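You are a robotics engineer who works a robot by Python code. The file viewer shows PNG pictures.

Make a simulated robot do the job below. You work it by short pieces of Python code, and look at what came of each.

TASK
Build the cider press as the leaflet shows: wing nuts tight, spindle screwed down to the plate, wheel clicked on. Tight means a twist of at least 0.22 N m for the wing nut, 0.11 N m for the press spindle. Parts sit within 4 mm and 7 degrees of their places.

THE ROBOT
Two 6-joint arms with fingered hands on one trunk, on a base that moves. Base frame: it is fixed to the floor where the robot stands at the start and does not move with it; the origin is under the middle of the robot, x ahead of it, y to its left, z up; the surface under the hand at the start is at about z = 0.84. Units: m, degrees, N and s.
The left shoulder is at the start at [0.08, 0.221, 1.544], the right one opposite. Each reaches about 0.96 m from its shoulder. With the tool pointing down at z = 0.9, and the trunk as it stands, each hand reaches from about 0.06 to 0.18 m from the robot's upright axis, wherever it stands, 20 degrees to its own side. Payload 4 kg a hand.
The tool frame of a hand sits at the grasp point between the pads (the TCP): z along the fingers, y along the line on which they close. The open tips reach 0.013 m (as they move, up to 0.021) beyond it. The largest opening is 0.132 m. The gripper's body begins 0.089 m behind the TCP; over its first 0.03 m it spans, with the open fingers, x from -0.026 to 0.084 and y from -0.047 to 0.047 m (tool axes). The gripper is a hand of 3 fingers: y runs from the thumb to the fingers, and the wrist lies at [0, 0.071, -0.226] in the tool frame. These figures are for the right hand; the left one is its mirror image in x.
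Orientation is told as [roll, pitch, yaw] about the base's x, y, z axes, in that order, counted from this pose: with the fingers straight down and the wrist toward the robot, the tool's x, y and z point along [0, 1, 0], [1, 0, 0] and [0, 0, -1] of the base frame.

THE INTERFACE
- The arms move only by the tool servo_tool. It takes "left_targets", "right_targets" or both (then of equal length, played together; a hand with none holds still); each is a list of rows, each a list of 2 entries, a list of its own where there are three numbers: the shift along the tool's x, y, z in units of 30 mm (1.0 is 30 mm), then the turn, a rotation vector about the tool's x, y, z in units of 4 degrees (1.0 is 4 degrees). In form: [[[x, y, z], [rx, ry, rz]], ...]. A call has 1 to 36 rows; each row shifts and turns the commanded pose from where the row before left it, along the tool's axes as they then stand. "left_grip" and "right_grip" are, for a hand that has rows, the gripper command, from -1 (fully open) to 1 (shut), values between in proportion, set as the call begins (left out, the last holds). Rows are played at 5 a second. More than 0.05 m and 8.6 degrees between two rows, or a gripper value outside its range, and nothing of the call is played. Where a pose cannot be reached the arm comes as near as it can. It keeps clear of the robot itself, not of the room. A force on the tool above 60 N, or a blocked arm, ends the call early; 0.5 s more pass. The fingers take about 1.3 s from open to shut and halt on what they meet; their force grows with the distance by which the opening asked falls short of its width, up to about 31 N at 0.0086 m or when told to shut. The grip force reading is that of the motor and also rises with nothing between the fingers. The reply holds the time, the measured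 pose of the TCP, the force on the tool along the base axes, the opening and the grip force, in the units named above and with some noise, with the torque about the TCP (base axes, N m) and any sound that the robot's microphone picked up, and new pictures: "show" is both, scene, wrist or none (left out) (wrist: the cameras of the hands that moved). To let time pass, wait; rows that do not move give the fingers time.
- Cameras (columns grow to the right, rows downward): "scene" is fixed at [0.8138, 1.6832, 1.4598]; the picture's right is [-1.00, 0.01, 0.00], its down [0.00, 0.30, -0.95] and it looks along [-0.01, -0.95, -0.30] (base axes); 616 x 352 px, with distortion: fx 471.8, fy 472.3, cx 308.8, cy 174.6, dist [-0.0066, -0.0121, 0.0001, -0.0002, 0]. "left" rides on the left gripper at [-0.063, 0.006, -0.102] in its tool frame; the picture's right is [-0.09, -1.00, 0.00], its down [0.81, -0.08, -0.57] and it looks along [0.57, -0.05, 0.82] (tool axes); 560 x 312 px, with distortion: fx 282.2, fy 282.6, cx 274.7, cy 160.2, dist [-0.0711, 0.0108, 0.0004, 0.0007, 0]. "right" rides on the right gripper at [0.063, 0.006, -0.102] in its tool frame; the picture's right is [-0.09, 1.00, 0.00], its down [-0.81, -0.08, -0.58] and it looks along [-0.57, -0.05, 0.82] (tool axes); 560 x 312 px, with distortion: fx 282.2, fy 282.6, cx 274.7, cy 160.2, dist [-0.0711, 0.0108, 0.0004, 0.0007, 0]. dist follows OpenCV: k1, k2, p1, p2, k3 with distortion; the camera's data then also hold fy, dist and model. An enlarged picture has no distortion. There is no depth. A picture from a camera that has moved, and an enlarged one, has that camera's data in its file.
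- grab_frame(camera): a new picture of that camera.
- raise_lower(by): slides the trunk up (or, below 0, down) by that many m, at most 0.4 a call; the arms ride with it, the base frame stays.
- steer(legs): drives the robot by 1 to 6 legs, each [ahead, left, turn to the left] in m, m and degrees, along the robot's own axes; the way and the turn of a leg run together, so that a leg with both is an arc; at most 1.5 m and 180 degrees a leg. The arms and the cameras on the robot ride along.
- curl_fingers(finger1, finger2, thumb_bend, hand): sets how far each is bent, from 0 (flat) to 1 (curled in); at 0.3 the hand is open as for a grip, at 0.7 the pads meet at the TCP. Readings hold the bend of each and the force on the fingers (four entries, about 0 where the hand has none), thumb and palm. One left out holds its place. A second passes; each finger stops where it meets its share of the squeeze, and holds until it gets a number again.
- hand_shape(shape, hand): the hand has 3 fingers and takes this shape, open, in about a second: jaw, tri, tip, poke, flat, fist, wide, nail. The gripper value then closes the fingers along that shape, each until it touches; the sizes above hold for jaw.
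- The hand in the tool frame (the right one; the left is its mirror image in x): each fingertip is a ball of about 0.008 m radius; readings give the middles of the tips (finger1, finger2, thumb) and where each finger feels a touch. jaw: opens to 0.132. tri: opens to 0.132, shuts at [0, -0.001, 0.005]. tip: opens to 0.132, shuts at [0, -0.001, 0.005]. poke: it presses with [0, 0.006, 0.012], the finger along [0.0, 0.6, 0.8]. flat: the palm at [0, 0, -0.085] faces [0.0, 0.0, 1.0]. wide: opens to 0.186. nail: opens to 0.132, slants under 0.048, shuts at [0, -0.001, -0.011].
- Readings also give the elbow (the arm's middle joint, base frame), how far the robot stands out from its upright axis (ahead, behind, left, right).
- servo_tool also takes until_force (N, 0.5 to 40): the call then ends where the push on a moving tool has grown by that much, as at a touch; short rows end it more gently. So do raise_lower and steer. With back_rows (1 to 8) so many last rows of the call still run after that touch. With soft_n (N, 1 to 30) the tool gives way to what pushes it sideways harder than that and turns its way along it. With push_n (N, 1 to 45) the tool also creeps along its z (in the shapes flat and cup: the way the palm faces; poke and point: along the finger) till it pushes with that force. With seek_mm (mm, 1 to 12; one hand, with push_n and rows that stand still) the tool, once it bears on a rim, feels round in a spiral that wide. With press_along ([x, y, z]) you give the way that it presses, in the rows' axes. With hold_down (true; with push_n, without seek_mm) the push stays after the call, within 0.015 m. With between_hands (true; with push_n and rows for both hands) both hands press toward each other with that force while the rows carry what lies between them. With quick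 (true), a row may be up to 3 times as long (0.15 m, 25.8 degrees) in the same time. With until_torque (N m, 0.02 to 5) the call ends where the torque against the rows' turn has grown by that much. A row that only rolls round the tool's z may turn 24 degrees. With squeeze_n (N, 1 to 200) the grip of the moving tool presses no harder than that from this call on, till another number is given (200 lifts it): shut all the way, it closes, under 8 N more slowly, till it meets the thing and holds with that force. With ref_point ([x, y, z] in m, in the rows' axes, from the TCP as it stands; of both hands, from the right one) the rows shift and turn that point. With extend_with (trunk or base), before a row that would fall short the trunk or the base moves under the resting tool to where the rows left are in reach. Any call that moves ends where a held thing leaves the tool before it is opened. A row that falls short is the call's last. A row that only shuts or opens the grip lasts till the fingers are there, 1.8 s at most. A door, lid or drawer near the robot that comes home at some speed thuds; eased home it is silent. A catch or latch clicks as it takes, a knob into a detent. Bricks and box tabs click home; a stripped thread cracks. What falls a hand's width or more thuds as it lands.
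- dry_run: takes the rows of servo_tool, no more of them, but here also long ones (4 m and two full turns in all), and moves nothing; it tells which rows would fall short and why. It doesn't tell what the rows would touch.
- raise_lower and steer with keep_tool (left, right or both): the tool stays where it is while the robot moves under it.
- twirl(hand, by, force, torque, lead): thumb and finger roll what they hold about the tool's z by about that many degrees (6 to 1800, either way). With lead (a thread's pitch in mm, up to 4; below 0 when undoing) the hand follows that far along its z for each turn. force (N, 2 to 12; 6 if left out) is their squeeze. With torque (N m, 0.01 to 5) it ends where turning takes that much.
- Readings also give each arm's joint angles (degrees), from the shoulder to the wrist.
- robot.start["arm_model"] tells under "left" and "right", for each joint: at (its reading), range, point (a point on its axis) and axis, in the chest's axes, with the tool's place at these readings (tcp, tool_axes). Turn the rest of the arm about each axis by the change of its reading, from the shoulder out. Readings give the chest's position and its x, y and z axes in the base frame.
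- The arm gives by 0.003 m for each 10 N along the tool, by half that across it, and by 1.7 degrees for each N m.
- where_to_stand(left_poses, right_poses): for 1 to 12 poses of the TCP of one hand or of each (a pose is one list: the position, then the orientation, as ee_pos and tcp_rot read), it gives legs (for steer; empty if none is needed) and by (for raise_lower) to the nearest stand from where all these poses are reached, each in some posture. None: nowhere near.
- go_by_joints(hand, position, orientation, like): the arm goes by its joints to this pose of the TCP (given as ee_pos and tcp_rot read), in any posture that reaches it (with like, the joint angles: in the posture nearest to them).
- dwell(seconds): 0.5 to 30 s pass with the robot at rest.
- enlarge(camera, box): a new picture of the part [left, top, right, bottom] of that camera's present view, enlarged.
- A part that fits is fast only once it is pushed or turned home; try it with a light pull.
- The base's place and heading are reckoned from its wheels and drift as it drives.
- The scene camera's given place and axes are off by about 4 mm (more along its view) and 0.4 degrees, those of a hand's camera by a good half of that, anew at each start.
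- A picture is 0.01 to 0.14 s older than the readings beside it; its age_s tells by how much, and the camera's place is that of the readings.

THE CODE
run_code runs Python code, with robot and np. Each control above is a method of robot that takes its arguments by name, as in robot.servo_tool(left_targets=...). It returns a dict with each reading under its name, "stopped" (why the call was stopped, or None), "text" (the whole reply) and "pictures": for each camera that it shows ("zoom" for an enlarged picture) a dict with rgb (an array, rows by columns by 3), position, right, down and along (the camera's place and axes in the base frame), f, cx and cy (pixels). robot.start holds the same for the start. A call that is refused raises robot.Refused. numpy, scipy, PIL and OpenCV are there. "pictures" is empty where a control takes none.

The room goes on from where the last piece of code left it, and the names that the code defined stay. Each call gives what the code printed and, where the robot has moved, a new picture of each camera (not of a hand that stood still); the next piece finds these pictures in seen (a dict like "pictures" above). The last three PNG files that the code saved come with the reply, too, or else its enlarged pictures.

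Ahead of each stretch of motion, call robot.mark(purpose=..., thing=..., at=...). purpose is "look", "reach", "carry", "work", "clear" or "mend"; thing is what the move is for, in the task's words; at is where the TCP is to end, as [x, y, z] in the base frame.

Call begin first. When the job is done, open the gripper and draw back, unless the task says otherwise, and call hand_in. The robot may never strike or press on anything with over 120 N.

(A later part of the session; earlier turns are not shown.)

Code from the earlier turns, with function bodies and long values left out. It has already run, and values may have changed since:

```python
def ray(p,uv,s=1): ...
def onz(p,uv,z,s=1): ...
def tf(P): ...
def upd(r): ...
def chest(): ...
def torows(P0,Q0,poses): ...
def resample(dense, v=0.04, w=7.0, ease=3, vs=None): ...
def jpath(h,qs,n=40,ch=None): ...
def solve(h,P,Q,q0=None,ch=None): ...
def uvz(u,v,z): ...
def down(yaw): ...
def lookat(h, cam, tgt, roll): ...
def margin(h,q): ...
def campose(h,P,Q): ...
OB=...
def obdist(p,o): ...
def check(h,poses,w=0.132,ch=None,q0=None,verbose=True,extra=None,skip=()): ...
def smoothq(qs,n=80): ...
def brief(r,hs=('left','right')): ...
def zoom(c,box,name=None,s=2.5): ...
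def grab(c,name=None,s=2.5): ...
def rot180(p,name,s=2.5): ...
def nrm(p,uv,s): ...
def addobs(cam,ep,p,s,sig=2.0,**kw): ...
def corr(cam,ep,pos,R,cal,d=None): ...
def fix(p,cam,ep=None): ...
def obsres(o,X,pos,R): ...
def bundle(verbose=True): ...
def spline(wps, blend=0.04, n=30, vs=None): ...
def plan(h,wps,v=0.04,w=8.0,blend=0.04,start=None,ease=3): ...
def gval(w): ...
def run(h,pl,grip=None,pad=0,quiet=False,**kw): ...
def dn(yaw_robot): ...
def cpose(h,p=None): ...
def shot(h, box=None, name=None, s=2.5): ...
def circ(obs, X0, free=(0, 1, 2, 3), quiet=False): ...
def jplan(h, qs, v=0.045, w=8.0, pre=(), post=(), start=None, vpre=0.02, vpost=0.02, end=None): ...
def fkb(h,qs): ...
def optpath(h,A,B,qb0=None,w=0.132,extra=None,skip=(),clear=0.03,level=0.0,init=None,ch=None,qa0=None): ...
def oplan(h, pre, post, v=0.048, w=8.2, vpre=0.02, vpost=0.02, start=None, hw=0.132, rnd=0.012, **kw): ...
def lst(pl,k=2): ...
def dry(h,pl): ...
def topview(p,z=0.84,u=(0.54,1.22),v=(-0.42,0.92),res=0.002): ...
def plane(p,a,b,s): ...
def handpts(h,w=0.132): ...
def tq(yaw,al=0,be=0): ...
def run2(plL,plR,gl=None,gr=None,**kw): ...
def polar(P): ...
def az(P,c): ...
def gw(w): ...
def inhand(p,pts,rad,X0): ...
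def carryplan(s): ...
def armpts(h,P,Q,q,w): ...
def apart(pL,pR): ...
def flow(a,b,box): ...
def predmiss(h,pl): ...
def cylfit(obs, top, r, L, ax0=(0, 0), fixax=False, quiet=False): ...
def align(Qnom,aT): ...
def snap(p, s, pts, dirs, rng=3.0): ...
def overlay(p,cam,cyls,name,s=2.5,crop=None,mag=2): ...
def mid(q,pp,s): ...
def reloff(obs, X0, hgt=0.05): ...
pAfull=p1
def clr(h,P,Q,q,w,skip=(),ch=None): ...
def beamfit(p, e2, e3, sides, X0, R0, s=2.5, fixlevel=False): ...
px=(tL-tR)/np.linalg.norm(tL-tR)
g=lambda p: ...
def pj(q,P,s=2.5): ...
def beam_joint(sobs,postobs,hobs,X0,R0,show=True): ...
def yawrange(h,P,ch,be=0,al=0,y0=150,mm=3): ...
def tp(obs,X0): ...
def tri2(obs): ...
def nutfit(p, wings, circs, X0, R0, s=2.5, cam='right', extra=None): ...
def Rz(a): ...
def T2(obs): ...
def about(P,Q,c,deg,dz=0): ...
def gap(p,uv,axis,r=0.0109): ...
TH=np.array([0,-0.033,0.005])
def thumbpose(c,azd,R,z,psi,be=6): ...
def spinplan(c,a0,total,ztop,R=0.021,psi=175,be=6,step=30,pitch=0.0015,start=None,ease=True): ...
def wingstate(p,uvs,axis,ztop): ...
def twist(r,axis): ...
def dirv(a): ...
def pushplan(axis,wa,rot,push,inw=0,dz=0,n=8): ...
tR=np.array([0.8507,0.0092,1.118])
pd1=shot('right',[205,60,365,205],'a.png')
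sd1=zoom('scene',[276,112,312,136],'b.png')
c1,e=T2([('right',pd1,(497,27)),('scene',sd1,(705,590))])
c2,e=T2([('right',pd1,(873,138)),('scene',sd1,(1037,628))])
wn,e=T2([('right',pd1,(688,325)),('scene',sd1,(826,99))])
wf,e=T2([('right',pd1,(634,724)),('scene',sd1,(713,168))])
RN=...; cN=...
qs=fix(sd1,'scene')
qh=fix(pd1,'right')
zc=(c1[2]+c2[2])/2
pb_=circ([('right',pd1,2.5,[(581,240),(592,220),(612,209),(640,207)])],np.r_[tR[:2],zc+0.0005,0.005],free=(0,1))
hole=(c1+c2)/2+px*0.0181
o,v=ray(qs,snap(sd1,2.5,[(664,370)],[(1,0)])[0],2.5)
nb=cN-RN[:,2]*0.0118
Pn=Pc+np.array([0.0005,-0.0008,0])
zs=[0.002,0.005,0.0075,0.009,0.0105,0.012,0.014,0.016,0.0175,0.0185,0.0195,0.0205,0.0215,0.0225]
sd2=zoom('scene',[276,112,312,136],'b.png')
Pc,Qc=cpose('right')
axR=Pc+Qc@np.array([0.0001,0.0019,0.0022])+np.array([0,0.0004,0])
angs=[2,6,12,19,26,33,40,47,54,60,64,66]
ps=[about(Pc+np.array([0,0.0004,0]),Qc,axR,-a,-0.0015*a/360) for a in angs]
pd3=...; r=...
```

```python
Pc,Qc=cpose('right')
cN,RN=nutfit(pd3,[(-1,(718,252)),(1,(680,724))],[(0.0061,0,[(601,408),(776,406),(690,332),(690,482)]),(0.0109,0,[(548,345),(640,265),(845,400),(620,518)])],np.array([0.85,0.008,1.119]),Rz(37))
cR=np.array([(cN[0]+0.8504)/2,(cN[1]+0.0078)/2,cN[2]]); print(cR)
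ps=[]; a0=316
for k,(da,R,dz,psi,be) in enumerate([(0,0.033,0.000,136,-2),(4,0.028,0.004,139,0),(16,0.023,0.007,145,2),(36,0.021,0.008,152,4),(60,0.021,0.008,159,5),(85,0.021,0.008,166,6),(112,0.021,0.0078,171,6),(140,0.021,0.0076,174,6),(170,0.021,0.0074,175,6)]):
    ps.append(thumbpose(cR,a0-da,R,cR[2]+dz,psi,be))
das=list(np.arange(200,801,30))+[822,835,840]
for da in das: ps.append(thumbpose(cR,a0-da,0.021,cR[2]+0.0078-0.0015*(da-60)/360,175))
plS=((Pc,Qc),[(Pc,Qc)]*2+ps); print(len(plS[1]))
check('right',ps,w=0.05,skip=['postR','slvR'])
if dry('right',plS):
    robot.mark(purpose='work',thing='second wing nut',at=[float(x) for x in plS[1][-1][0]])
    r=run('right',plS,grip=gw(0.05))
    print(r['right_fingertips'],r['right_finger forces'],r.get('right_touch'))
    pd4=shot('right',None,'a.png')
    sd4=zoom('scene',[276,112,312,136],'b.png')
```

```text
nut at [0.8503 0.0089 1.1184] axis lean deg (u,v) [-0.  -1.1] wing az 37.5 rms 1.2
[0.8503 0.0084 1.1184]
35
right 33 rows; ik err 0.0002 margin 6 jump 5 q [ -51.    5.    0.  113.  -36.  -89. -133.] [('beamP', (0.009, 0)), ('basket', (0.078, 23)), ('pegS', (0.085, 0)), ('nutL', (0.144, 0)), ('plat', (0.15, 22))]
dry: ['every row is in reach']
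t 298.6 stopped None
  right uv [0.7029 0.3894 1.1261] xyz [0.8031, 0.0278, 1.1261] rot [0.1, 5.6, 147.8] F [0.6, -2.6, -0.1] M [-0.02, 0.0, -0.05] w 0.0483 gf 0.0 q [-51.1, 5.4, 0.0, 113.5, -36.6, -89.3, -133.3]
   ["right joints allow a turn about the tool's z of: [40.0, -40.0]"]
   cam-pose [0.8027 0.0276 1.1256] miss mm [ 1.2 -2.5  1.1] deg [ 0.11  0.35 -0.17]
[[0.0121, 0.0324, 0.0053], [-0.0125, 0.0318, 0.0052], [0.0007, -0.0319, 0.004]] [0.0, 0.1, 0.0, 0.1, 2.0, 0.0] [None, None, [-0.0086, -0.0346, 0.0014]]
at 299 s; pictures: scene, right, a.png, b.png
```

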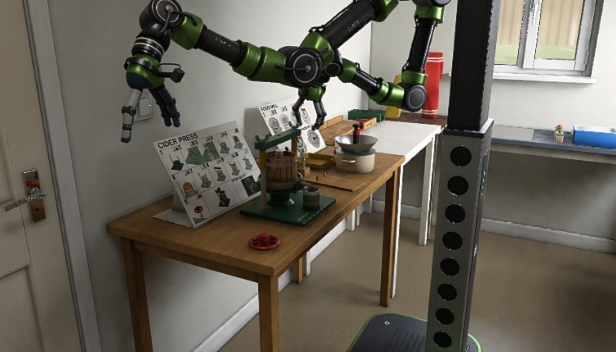

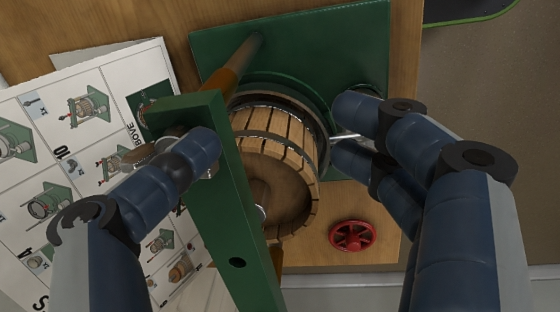

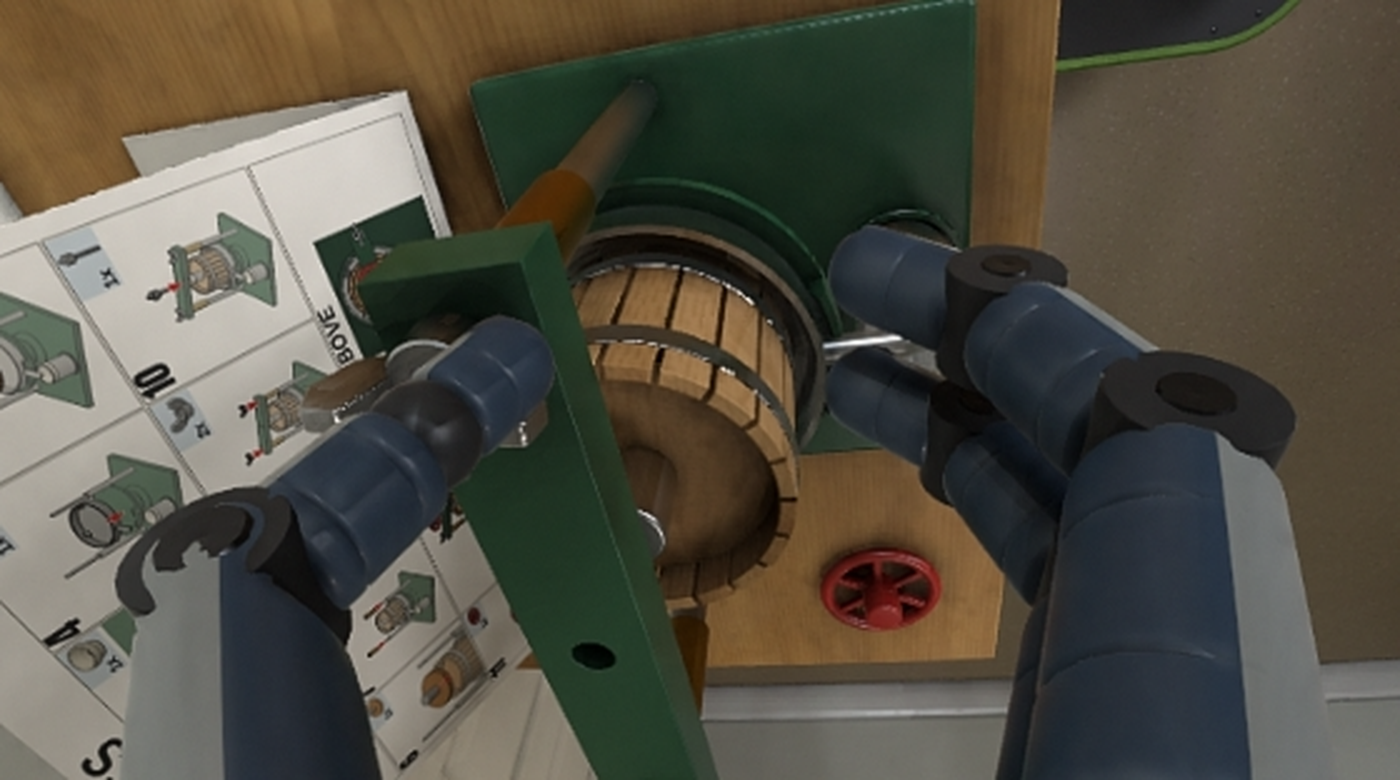

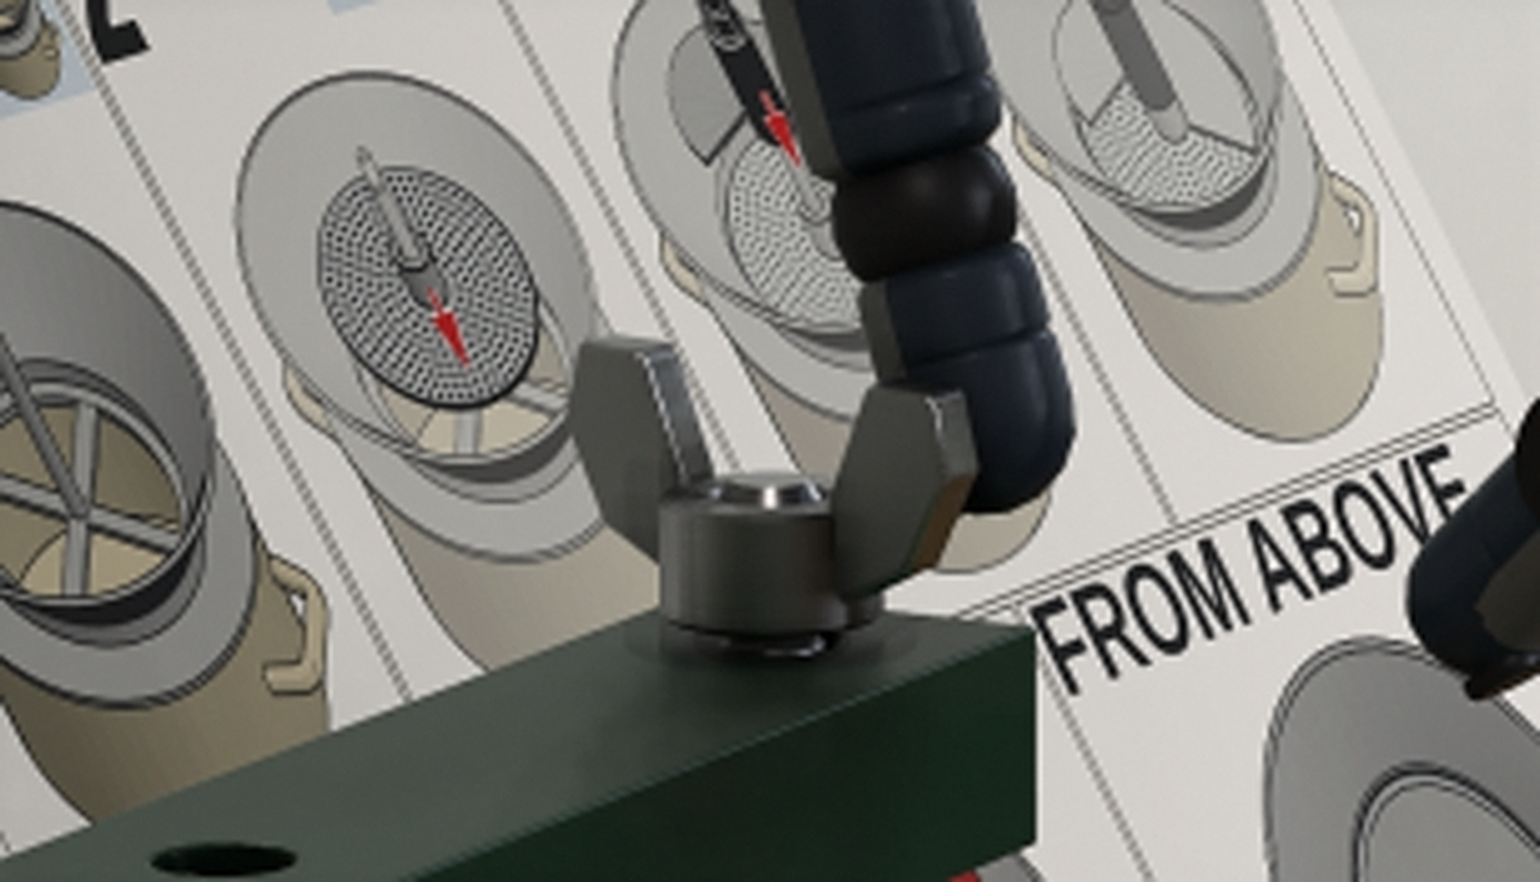

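```python
axs=np.array([0.8506,0.0081,0])
for p,uv in((sd2,(770,601)),(sd4,(770,636))):
    e=snap(p,2.5,[uv],[(0,1)],rng=2)[0]; zb=gap(p,e,axs); print(e,zb)
Pc,Qc=cpose('right')
th=Pc+Qc@TH; d=tf(th)-tf(cR); a_th=np.degrees(np.arctan2(d[1],d[0]))%360; print('thumb r %.4f az %.0f'%(np.hypot(*d[:2]),a_th))
left=(zb-1.1019)/0.0015*360; print('degrees to the seat by the gap',left)
tot=min(left,637)-150
ztR=zb+0.0118-0.0005
plS=spinplan(cR,a_th,tot,ztR,start=(Pc,Qc),R=0.0205)
r=run('right',plS)
print(r['right_fingertips'],r['right_finger forces'],r.get('right_touch'))
if np.linalg.norm(r['right_contact_force'])<4:
    a1=a_th-tot; zt2=ztR-0.0015*tot/360
    pl2=spinplan(cR,a1,240,zt2,start=plS[1][-1],R=0.0205,step=12,ease=False)
    r=run('right',pl2,until_force=7,squeeze_n=31)
    print(r['right_fingertips'],r['right_finger forces'],r.get('right_touch'))
aR=np.r_[cR[:2],1.1123]; r2=dict(r); r2.pop('right_mean force',None); twist(r2,aR)
pd5=shot('right',None,'a.png')
sd5=zoom('scene',[276,112,312,136],'b.png')
```

```text
[770.  598.8] 1.108190527130048
[770.  633.8] 1.1047328864685282
thumb r 0.0195 az 203
degrees to the seat by the gap 679.8927524467401
t 302.9 stopped None
  right uv [0.7237 0.4173 1.1219] xyz [0.8343, 0.0433, 1.1219] rot [0.0, 6.1, 148.1] F [-0.9, 1.6, -0.8] M [0.01, 0.02, 0.03] w 0.0492 gf 0.0 q [-51.3, 10.1, 0.0, 107.0, -36.8, -87.5, -132.2]
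   ["right joints allow a turn about the tool's z of: [50.0, -40.0]"]
   cam-pose [0.834  0.0438 1.1229] miss mm [-1.6  2.4 -0.2] deg [-0.07 -0.12  0.15]
[[0.0121, 0.0324, 0.0053], [-0.0125, 0.0318, 0.0052], [0.0002, -0.0339, 0.0035]] [0.0, 0.1, 0.1, 0.1, 1.7, 0.1] [None, None, [0.0055, -0.0436, -0.0011]]
t 306.9 stopped stopped in row 17 (right hand): the force on the tool changed by as much as was asked; the commanded pose now lies on the row's line, as far along as the tool got
  right uv [0.7167 0.3763 1.1214] xyz [0.8094, 0.0099, 1.1214] rot [0.1, 6.2, 147.9] F [4.8, -2.9, 0.2] M [0.0, -0.01, -0.07] w 0.0496 gf 0.0 q [-48.5, 4.8, 0.0, 113.5, -35.6, -87.1, -134.7]
   ["right joints allow a turn about the tool's z of: [50.0, -30.0]", "stopped in row 17 (right hand): the force on the tool changed by as much as was asked; the commanded pose now lies on the row's line, as far along as the tool got"]
   cam-pose [0.8086 0.0101 1.1215] miss mm [  6.6 -19.9  -0.5] deg [-0.15 -0.08 -0.07]
[[0.0121, 0.0324, 0.0053], [-0.0125, 0.0318, 0.0052], [0.0002, -0.0339, 0.0035]] [0.1, 0.0, 0.0, 0.0, 5.1, 0.0] [None, None, [-0.0039, -0.0295, 0.0033]]
F [ 4.8 -2.9  0.2] |F| 5.6 az 356 touch r 0.0180 az 243 dz 0.0091 twist 0.093 (by wrist moment 0.043) thumb [0.0002, -0.0339, 0.0035] 5.1
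at 307 s; pictures: scene, right, a.png, b.png
```

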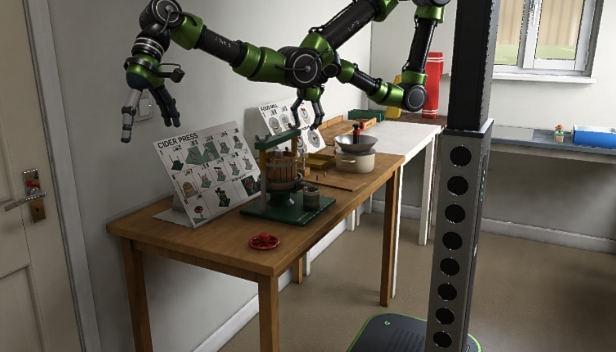

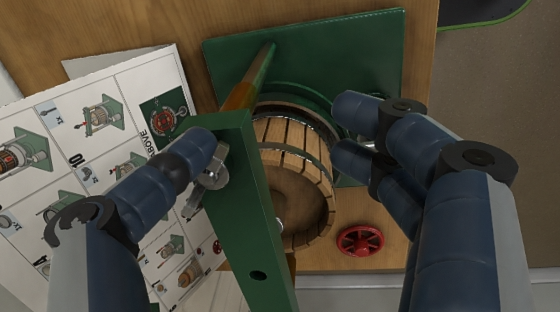

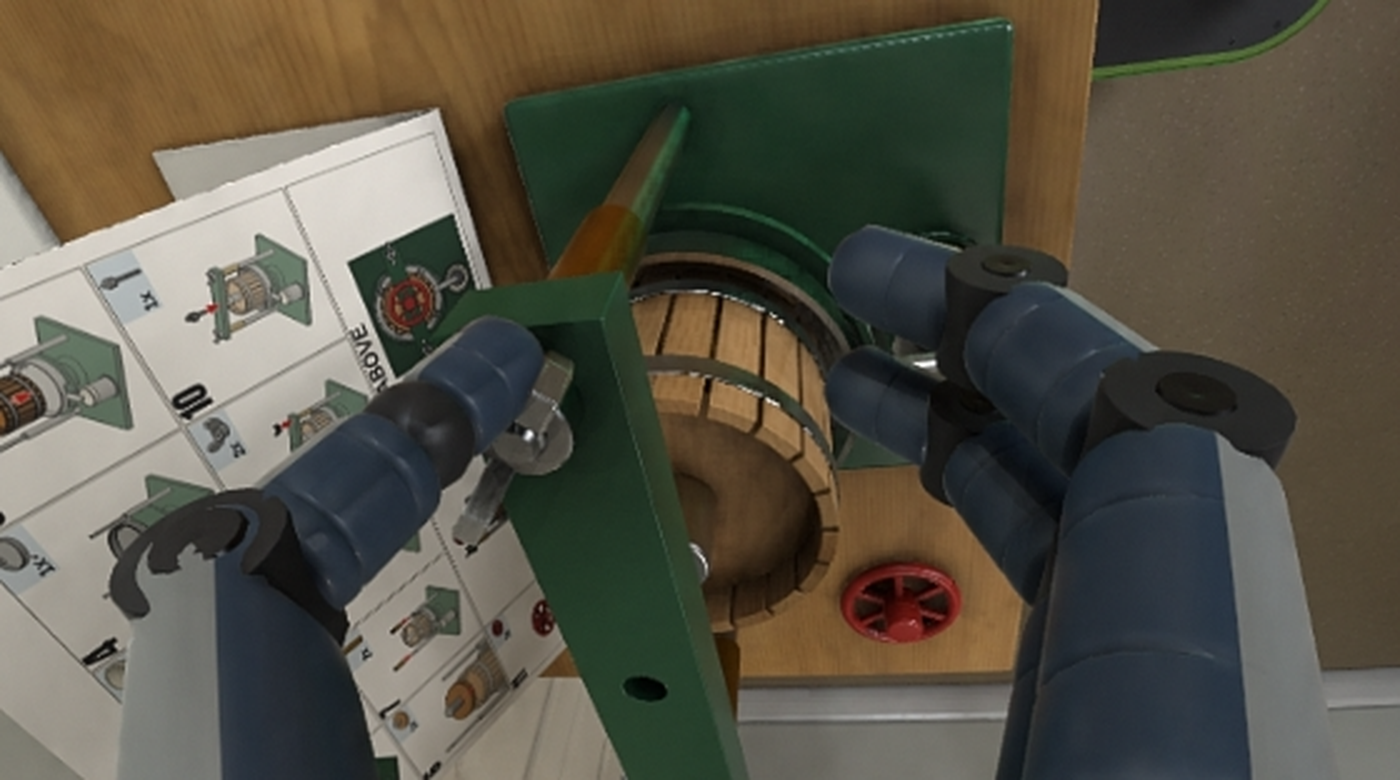

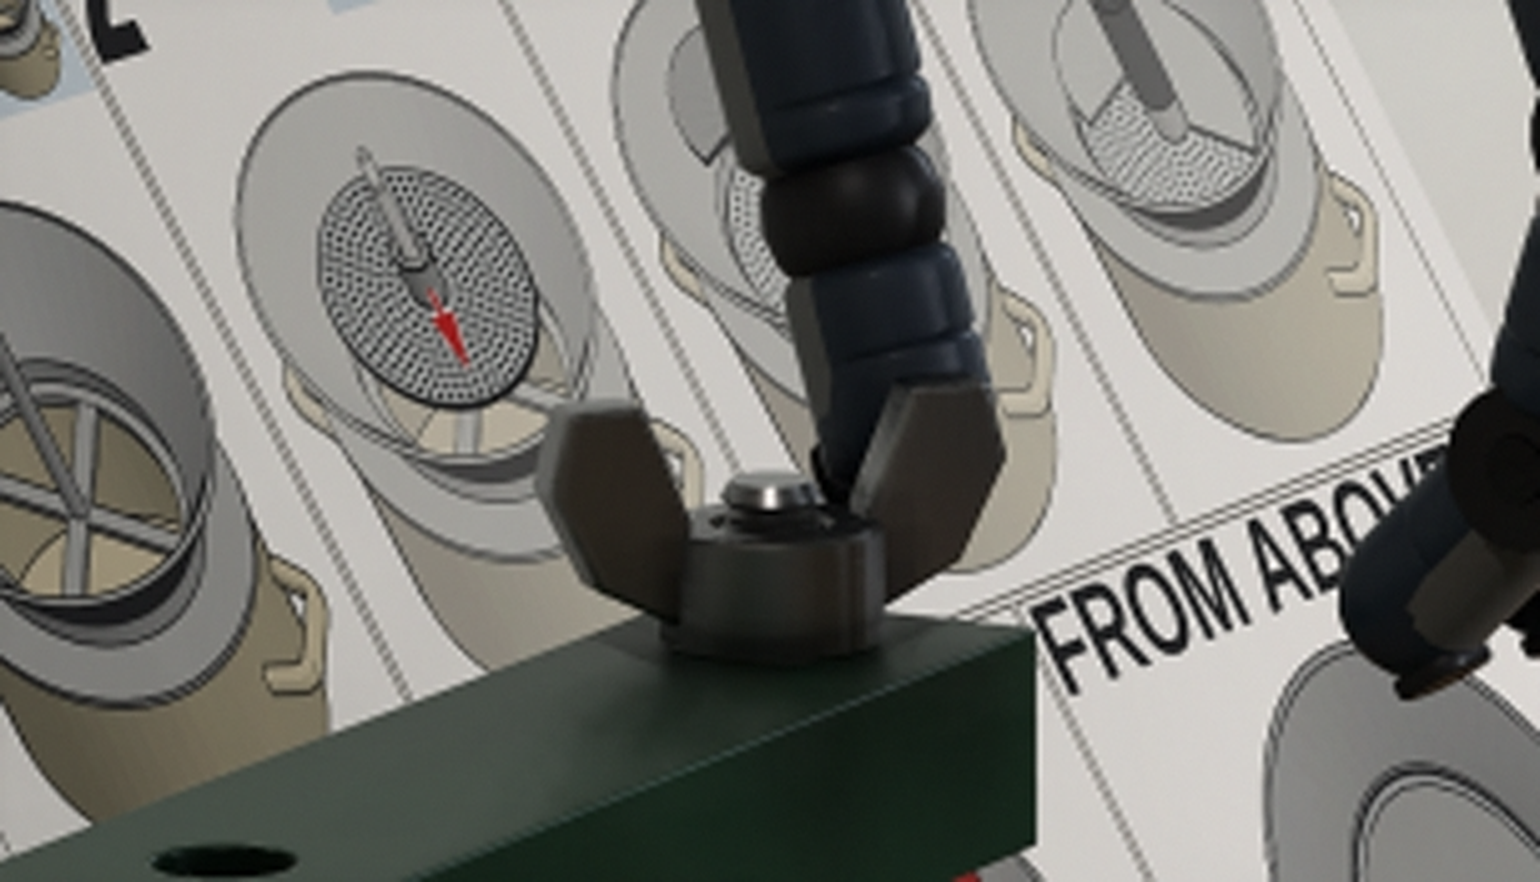

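```python
m,wa,L=wingstate(pd5,[(535,411),(467,532)],cR,1.1128); print(m,wa,L)
aR=np.r_[m[:2],1.1128]
plP=pushplan(aR,wa,15,0.0055,-0.0005,-0.001,n=6)
robot.mark(purpose='work',thing='second wing nut',at=[float(x) for x in plP[1][-1][0]])
r=run('right',plP,pad=3,until_force=16)
T=twist(r,aR)
pd6=shot('right',None,'a.png')
```

```text
[0.8513 0.0083 1.1257] 229.5331025377088 0.037479798603883965
t 309.2 stopped None
  right uv [0.7108 0.3867 1.1206] xyz [0.8089, 0.0218, 1.1206] rot [0.3, 6.4, 132.5] F [4.4, -11.6, 0.2] M [0.0, -0.02, -0.24] w 0.0511 gf 0.0 q [-52.2, 8.9, 0.0, 108.3, -44.4, -97.1, -121.3]
   ["right joints allow a turn about the tool's z of: [30.0, -50.0]"]
   cam-pose [0.8087 0.0218 1.1209] miss mm [-0.6 -4.7  0.4] deg [-0.36  0.03 -0.53]
F [  3.72 -11.87   0.47] |F| 12.4 az 314 touch r 0.0207 az 229 dz 0.0076 twist 0.256 (by wrist moment 0.215) thumb [0.0006, -0.0358, 0.0044] 12.9
at 309 s; pictures: scene, right, a.png
```

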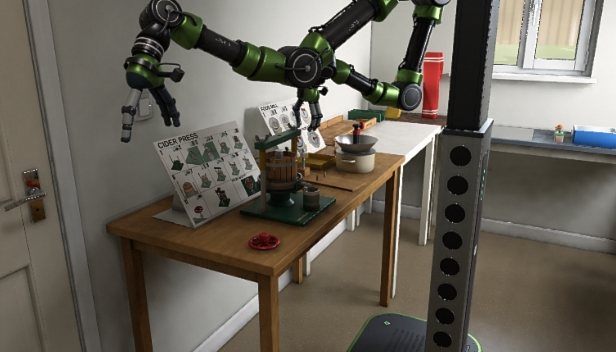

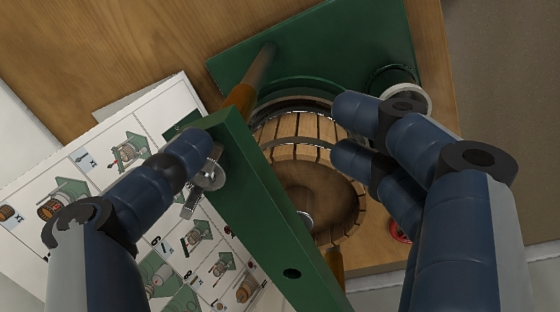

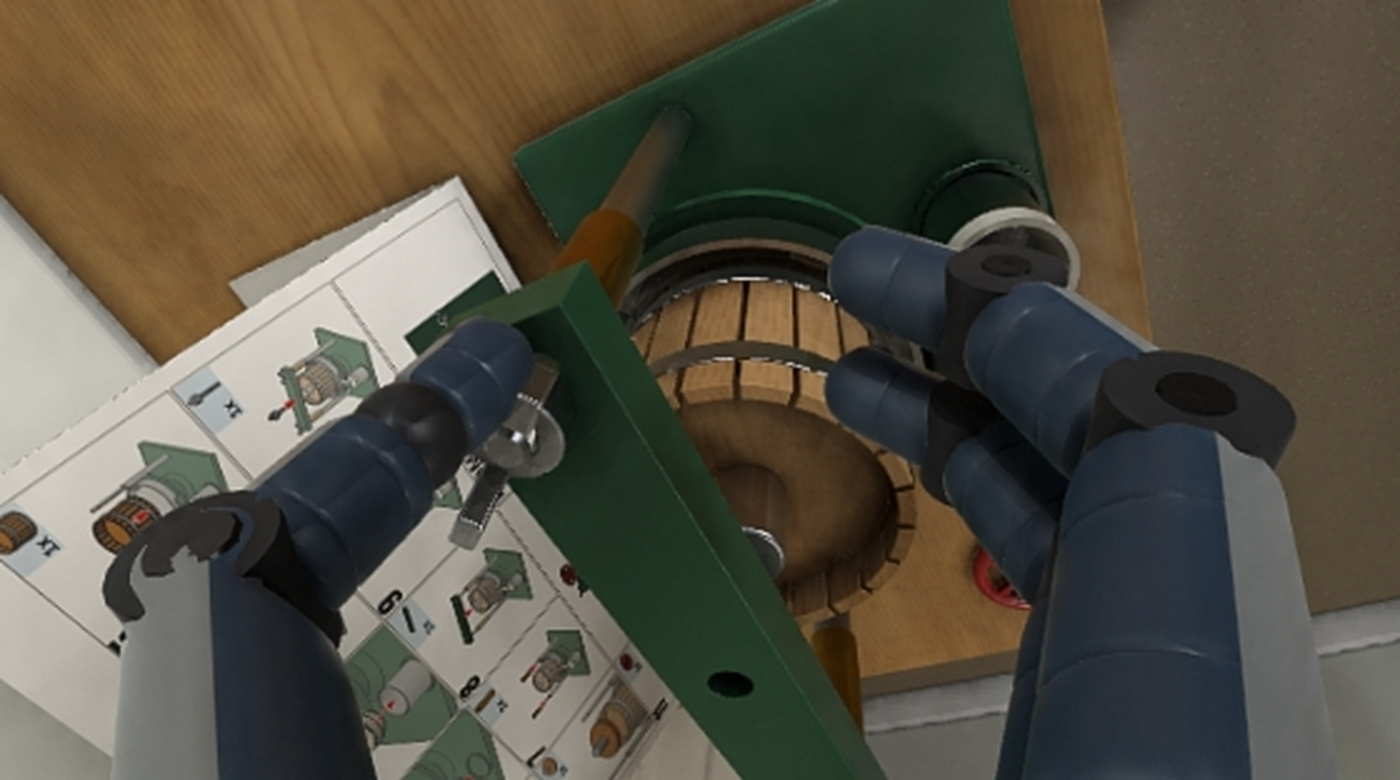

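```python
m,wa,L=wingstate(pd6,[(520,412),(466,535)],cR,1.1128); print(m,wa,L)
plP=pushplan(aR,wa,9,0.0025,0,0,n=4)
r=run('right',plP,pad=3,until_force=9)
T=twist(r,aR)
pd7=shot('right',None,'a.png')
print([l for l in r['text'].split('\n') if 'sound' in l.lower() or 'heard' in l.lower()])
sSp=zoom('scene',[290,148,320,176],'b.png')
```

```text
[0.8503 0.0077 1.1257] 217.61135242367294 0.03649076993168728
t 310.8 stopped None
  right uv [0.7106 0.3942 1.1201] xyz [0.8121, 0.0286, 1.1201] rot [0.6, 6.4, 123.4] F [4.0, -18.0, 1.4] M [-0.05, 0.0, -0.3] w 0.0508 gf 0.1 q [-53.4, 12.0, 0.0, 104.1, -47.9, -103.2, -114.2]
   ["right joints allow a turn about the tool's z of: [20.0, -60.0]"]
   cam-pose [0.8112 0.0292 1.1197] miss mm [-0.1 -1.6 -1.2] deg [-0.21  0.15 -0.08]
F [  3.5  -17.74   0.93] |F| 18.1 az 308 touch r 0.0203 az 216 dz 0.0069 twist 0.367 (by wrist moment 0.337) thumb [0.0006, -0.0358, 0.0044] 18.3
[]
at 311 s; pictures: scene, right, a.png, b.png
```

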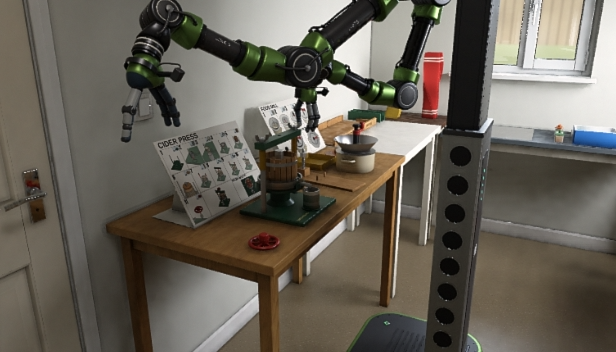

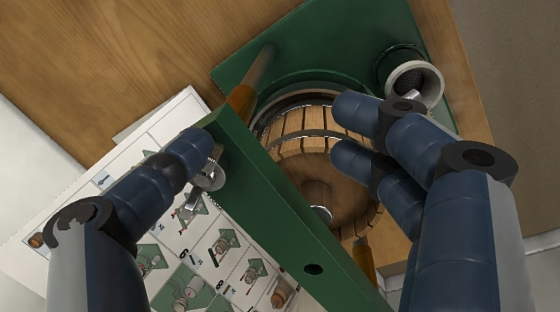

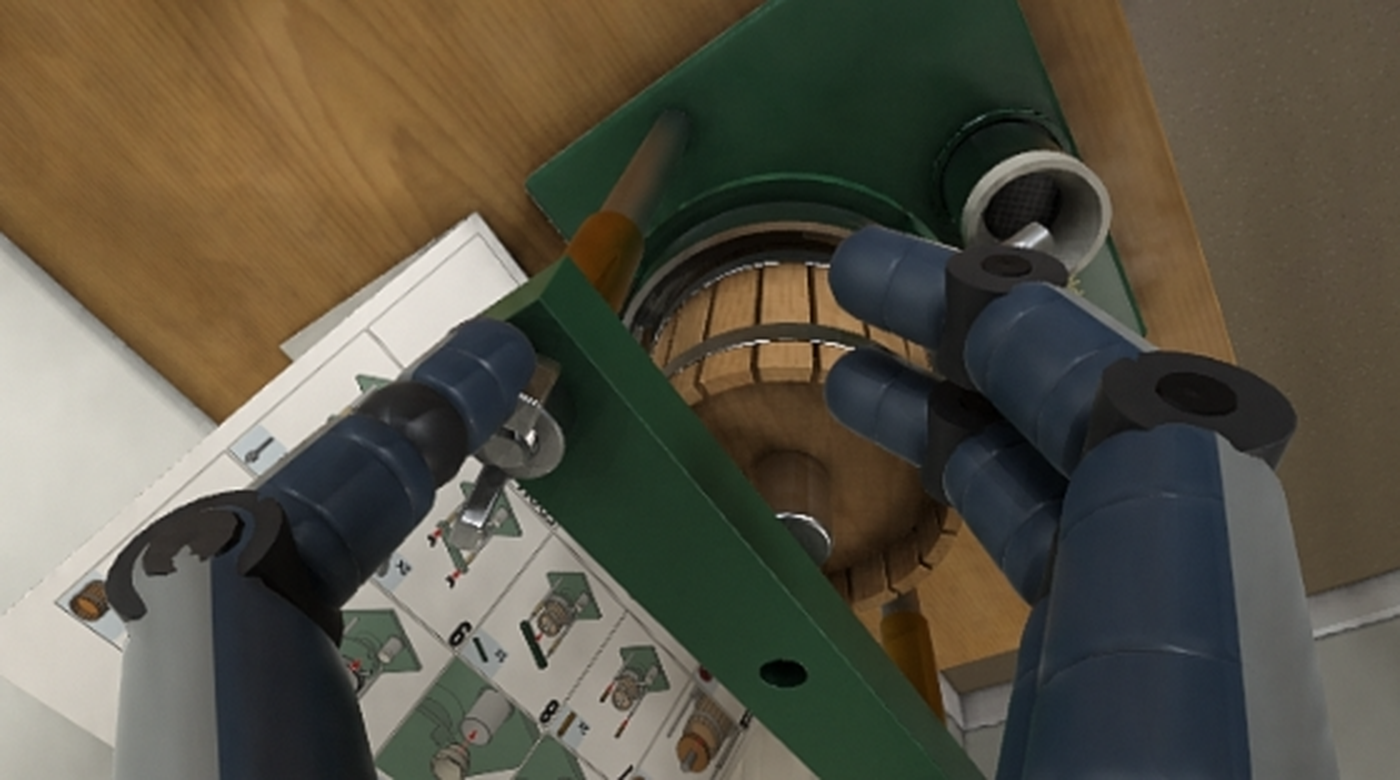

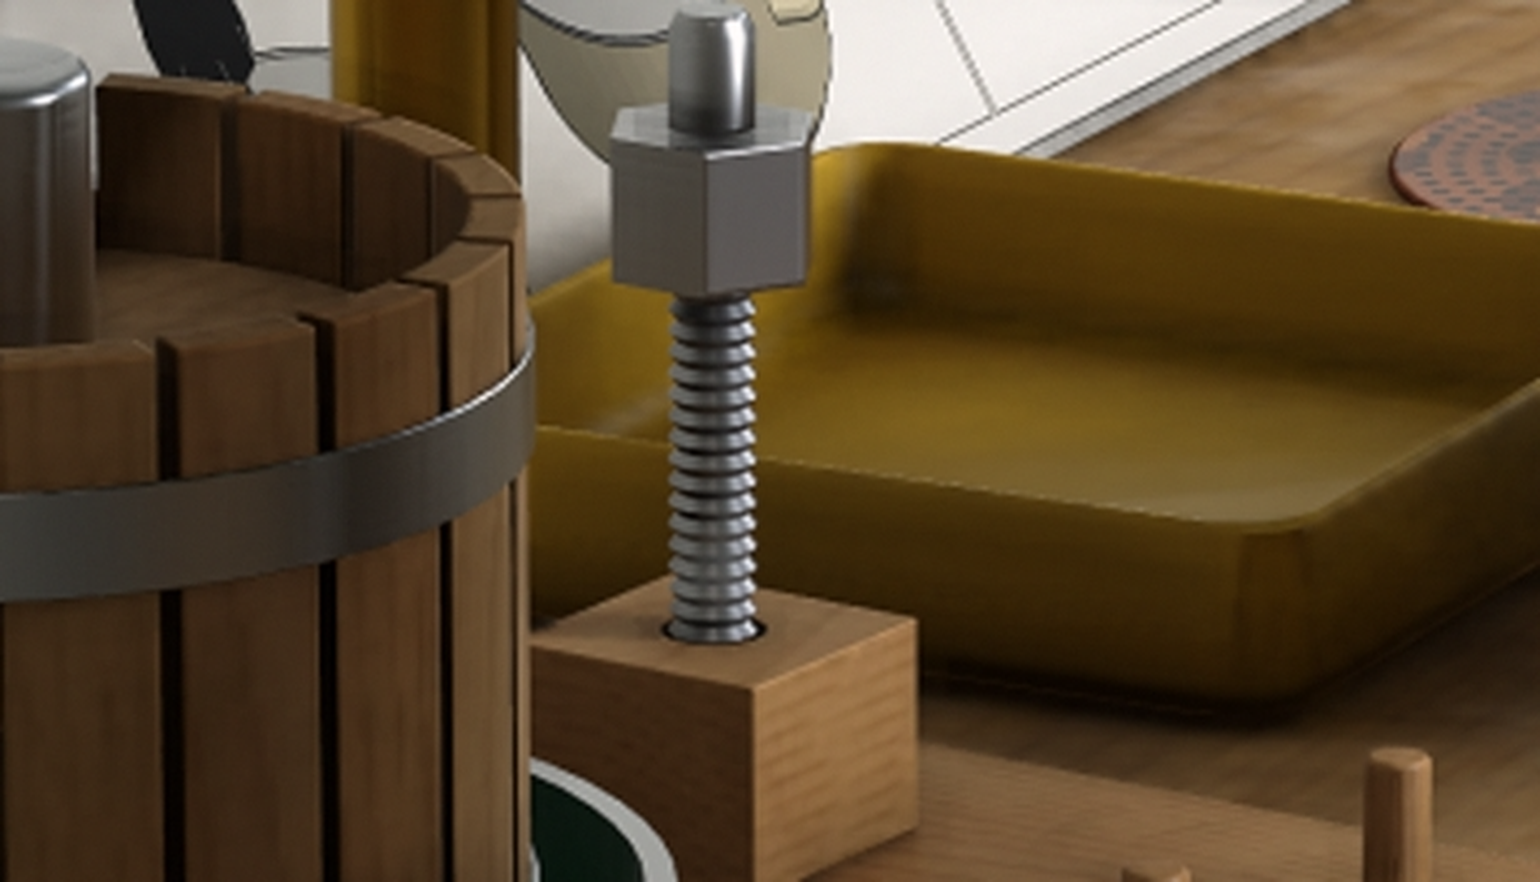

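```python
OB.pop('nut2',None); OB['nutR']=('cyl',0.7545,0.3935,0.025,1.127)
Pc,Qc=cpose('right')
back=dirv(300)*0.011
wps=[(Pc+back+[0,0,0.002],Qc),(Pc+back+dirv(270)*0.008+[0,0,0.036],tq(158,0,3))]
pl=plan('right',wps,v=[0.008,0.018],blend=0.006,start=(Pc,Qc)); check('right',pl[1][-2:],w=0.132); lst(pl,1)
if dry('right',pl):
    robot.mark(purpose='clear',thing='second wing nut',at=[float(x) for x in wps[-1][0]])
    r=run('right',pl)
    r=upd(robot.hand_shape(shape='tip',hand='right')); print(r['text'])
    sx=zoom('scene',[260,85,330,140],'b.png')
    px_=shot('right',None,'a.png')
```

```text
right 2 rows; ik err 0.0001 margin 13 jump 10 q [ -49.   12.    0.  111.  -41. -102. -126.] [('nutR', (0.028, 0)), ('postR', (0.046, 0)), ('beamP', (0.047, 0)), ('slvR', (0.073, 0)), ('basket', (0.119, 0))]
    [0.711 0.393 1.12 ] [  1.   6. 150.]
    [0.713 0.389 1.121] [  1.   6. 150.]
    [0.715 0.383 1.128] [  1.   6. 152.]
    [0.715 0.38  1.142] [  0.   4. 155.]
    [0.715 0.378 1.151] [  0.   3. 157.]
    [0.715 0.377 1.156] [  0.   3. 158.]
    [0.715 0.377 1.156] [  0.   3. 158.]
dry: ['every row is in reach']
t 312.6 stopped None
  right uv [0.7115 0.3821 1.1579] xyz [0.8074, 0.0175, 1.1579] rot [-0.6, 2.8, 131.8] F [-0.3, -0.6, -0.2] M [0.04, -0.03, 0.0] w 0.049 gf 0.0 q [-49.5, 11.2, 0.0, 112.7, -40.8, -102.4, -125.9]
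   ["right joints allow a turn about the tool's z of: [20.0, -50.0]"]
   cam-pose [0.8069 0.0179 1.1569] miss mm [-1.2  6.8  1.2] deg [ 0.58 -0.25  0.8 ]
clock: 313.5
left_ee_pos: [1.1378, 0.691, 1.2472]
left_tcp_rot: [0.2, -0.4, -108.9]
left_contact_force: [0.1, -0.1, 0.0]
left_moment: [-0.02, 0.01, -0.01]
left_width: 0.1437
left_finger_force: 0.0
left_shape: wide
left_bend: [0.26, 0.26, 0.31]
left_finger forces: [0.0, 0.1, 0.0, 0.0, 0.1, 0.1]
left_fingertips: [[-0.0121, 0.0791, 0.0027], [0.0126, 0.079, 0.0033], [0.0003, -0.0799, 0.0003]]
left_joint angles: [56.9, 48.4, 0.0, 67.6, -24.9, -84.4, -143.3]
left_elbow: [0.8261, 0.4617, 1.3597]
right_ee_pos: [0.8074, 0.0177, 1.1578]
right_tcp_rot: [-0.6, 2.9, 131.7]
right_contact_force: [-0.5, -0.3, -0.3]
right_moment: [0.02, 0.0, 0.01]
right_width: 0.1314
right_finger_force: 0.0
right_shape: tip
right_bend: [0.3, 0.31, 0.3]
right_finger forces: [0.0, 0.0, 0.0, 0.0, 0.0, 0.0]
right_fingertips: [[0.0114, 0.0733, 0.0054], [-0.0118, 0.0735, 0.0066], [-0.0006, -0.0741, 0.0048]]
right_joint angles: [-49.5, 11.2, 0.0, 112.6, -40.8, -102.4, -125.9]
right_elbow: [0.4651, -0.0425, 1.218]
trunk travel left (down, up): [-0.833, 0.007]
robot x, y, heading: [0.3904, 0.1523, -27.0]
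stands out: [0.512, 0.29, 0.912, 0.318]
chest position: [0.3971, 0.1519, 1.581]
chest axes: [[0.8905, -0.4551, -0.002], [0.4551, 0.8905, -0.0023], [0.0028, 0.0011, 1.0]]
at 313 s; pictures: scene, right, b.png, a.png
```

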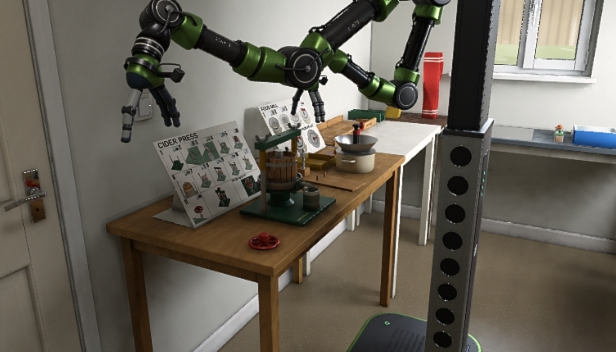

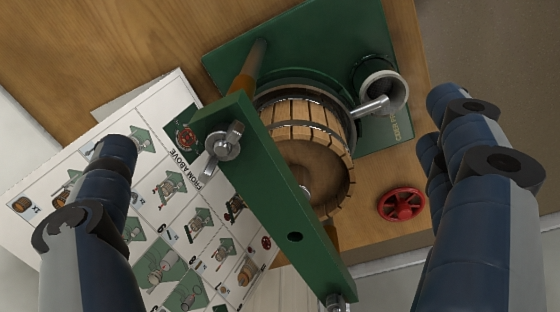

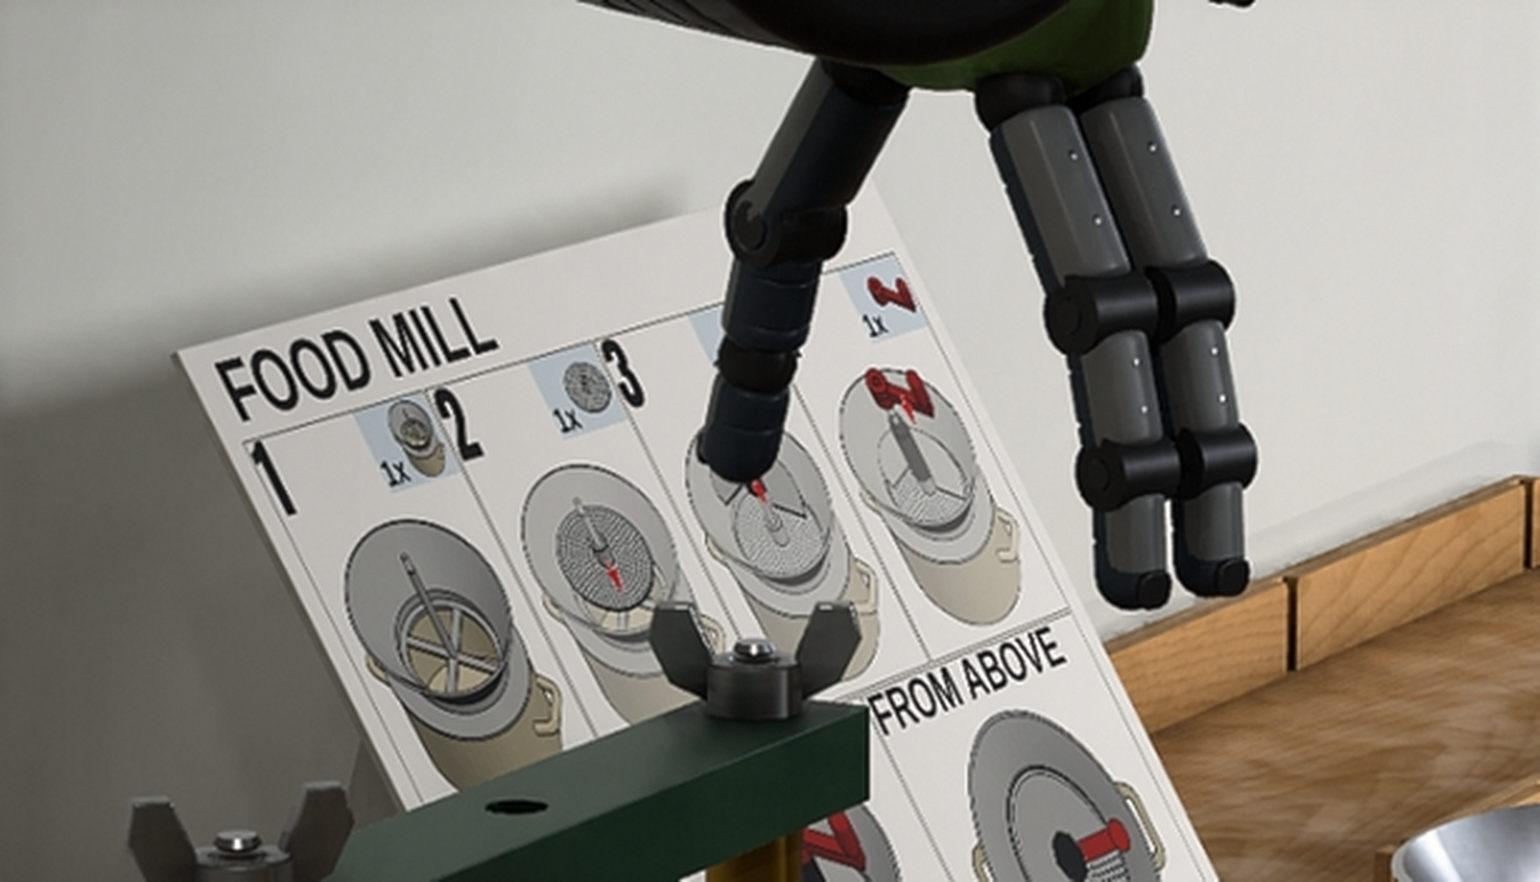

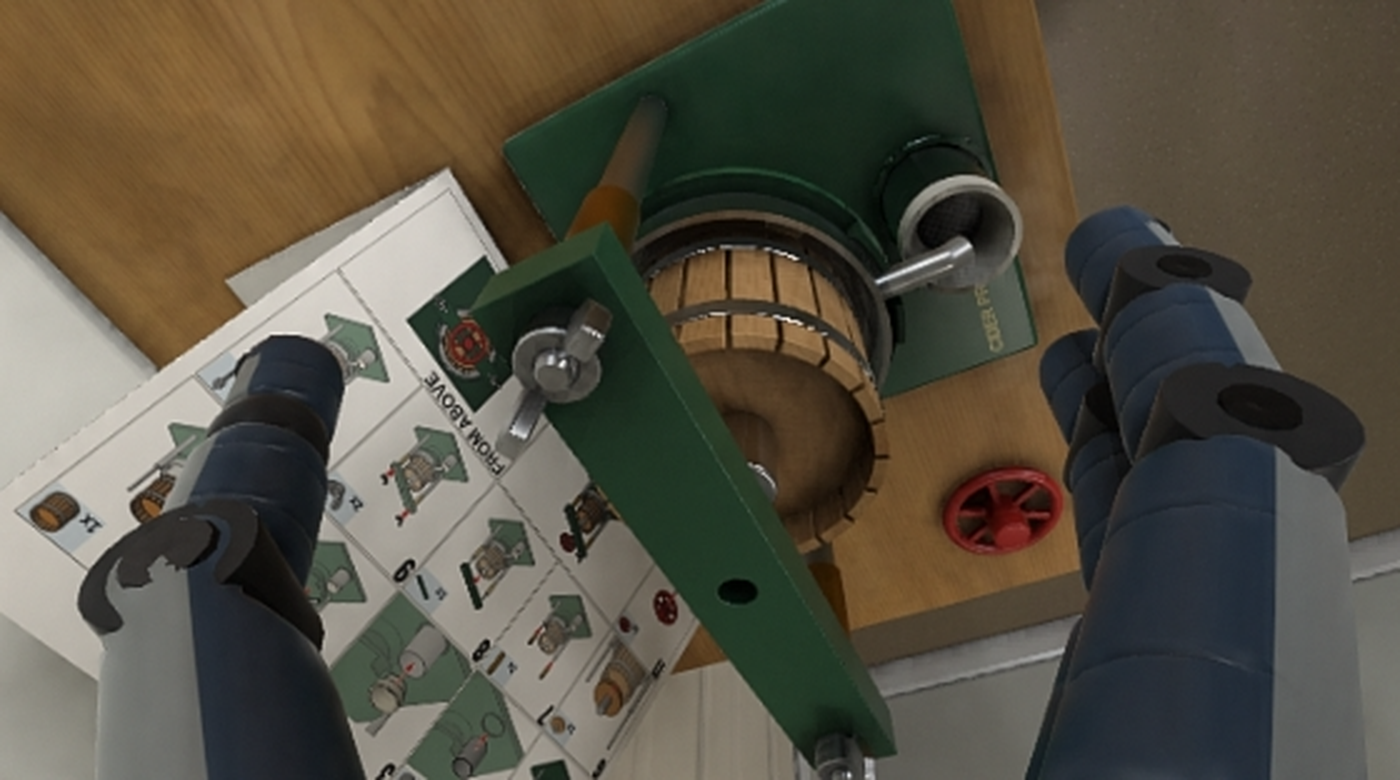

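```python
sS2=zoom('scene',[292,144,316,162],'b.png')
qs=fix(sSp,'scene'); qh=fix(pAfull,'right')
b,e=T2([('right',pAfull,(517,503)),('scene',sSp,(714,630))]); print('block hole',b,e,tf(b))
def ony2(q,uv,y): o,v=ray(q,uv,2.5); return o+v*(y-o[1])/v[1]
for nm,uv,dy in(('stub top',(711,10),0),('stub L',(668,80),0),('stub R',(755,80),0),('hex front top',(707,153),0.015),('hex front bot',(708,296),0.015),('hex L',(612,200),0.008),('hex R',(811,200),-0.007),('thr L',(669,480),0),('thr R',(756,480),0)):
    print(nm,ony2(qs,uv,b[1]+dy))
for uv in[(391,712),(432,686),(497,700),(524,738),(478,762)]: P_=onz(qh,uv,0.9505,2.5); d=tf(P_)-tf(b); print(tf(P_),'r %.4f az %.0f'%(np.hypot(*d[:2]),np.degrees(np.arctan2(d[1],d[0]))%360))
ch=chest()
for z in(1.205,1.22): print(z,yawrange('right',np.r_[0.9,0.104,z],ch,y0=185))
for z in(1.15,1.165): print(z,yawrange('right',np.r_[0.9,0.104,z],ch,y0=185))
```

```text
block hole [ 0.8189 -0.2489  0.8796] [0. 0.] [0.8427 0.15   0.8796]
stub top [ 0.8192 -0.2489  0.9659]
stub L [ 0.825  -0.2489  0.9563]
stub R [ 0.8133 -0.2489  0.9563]
hex front top [ 0.8197 -0.2339  0.9502]
hex front bot [ 0.8196 -0.2339  0.9305]
hex L [ 0.8324 -0.2409  0.9418]
hex R [ 0.8058 -0.2559  0.9378]
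thr L [ 0.825  -0.2489  0.9006]
thr R [ 0.8132 -0.2489  0.9006]
[0.8486 0.1368 0.9505] r 0.0144 az 294
[0.8333 0.1382 0.9505] r 0.0151 az 231
[0.8281 0.1509 0.9505] r 0.0147 az 176
[0.8368 0.1638 0.9505] r 0.0151 az 113
[0.8534 0.1622 0.9505] r 0.0163 az 49
1.205 [(np.int64(210), [-48.0, 26.0, 0.0, 99.0, -11.0, -87.0, -165.0]), (np.int64(145), [-53.0, 35.0, 0.0, 85.0, -43.0, -111.0, -111.0])]
1.22 [(np.int64(210), [-48.0, 27.0, 0.0, 100.0, -11.0, -89.0, -166.0]), (np.int64(150), [-53.0, 35.0, 0.0, 87.0, -43.0, -110.0, -117.0])]
1.15 [(np.int64(215), [-47.0, 22.0, 0.0, 95.0, -8.0, -79.0, -169.0]), (np.int64(135), [-53.0, 34.0, 0.0, 77.0, -43.0, -111.0, -98.0])]
1.165 [(np.int64(210), [-48.0, 24.0, 0.0, 96.0, -11.0, -81.0, -164.0]), (np.int64(140), [-53.0, 33.0, 0.0, 80.0, -43.0, -110.0, -103.0])]
at 313 s; pictures: b.png
```

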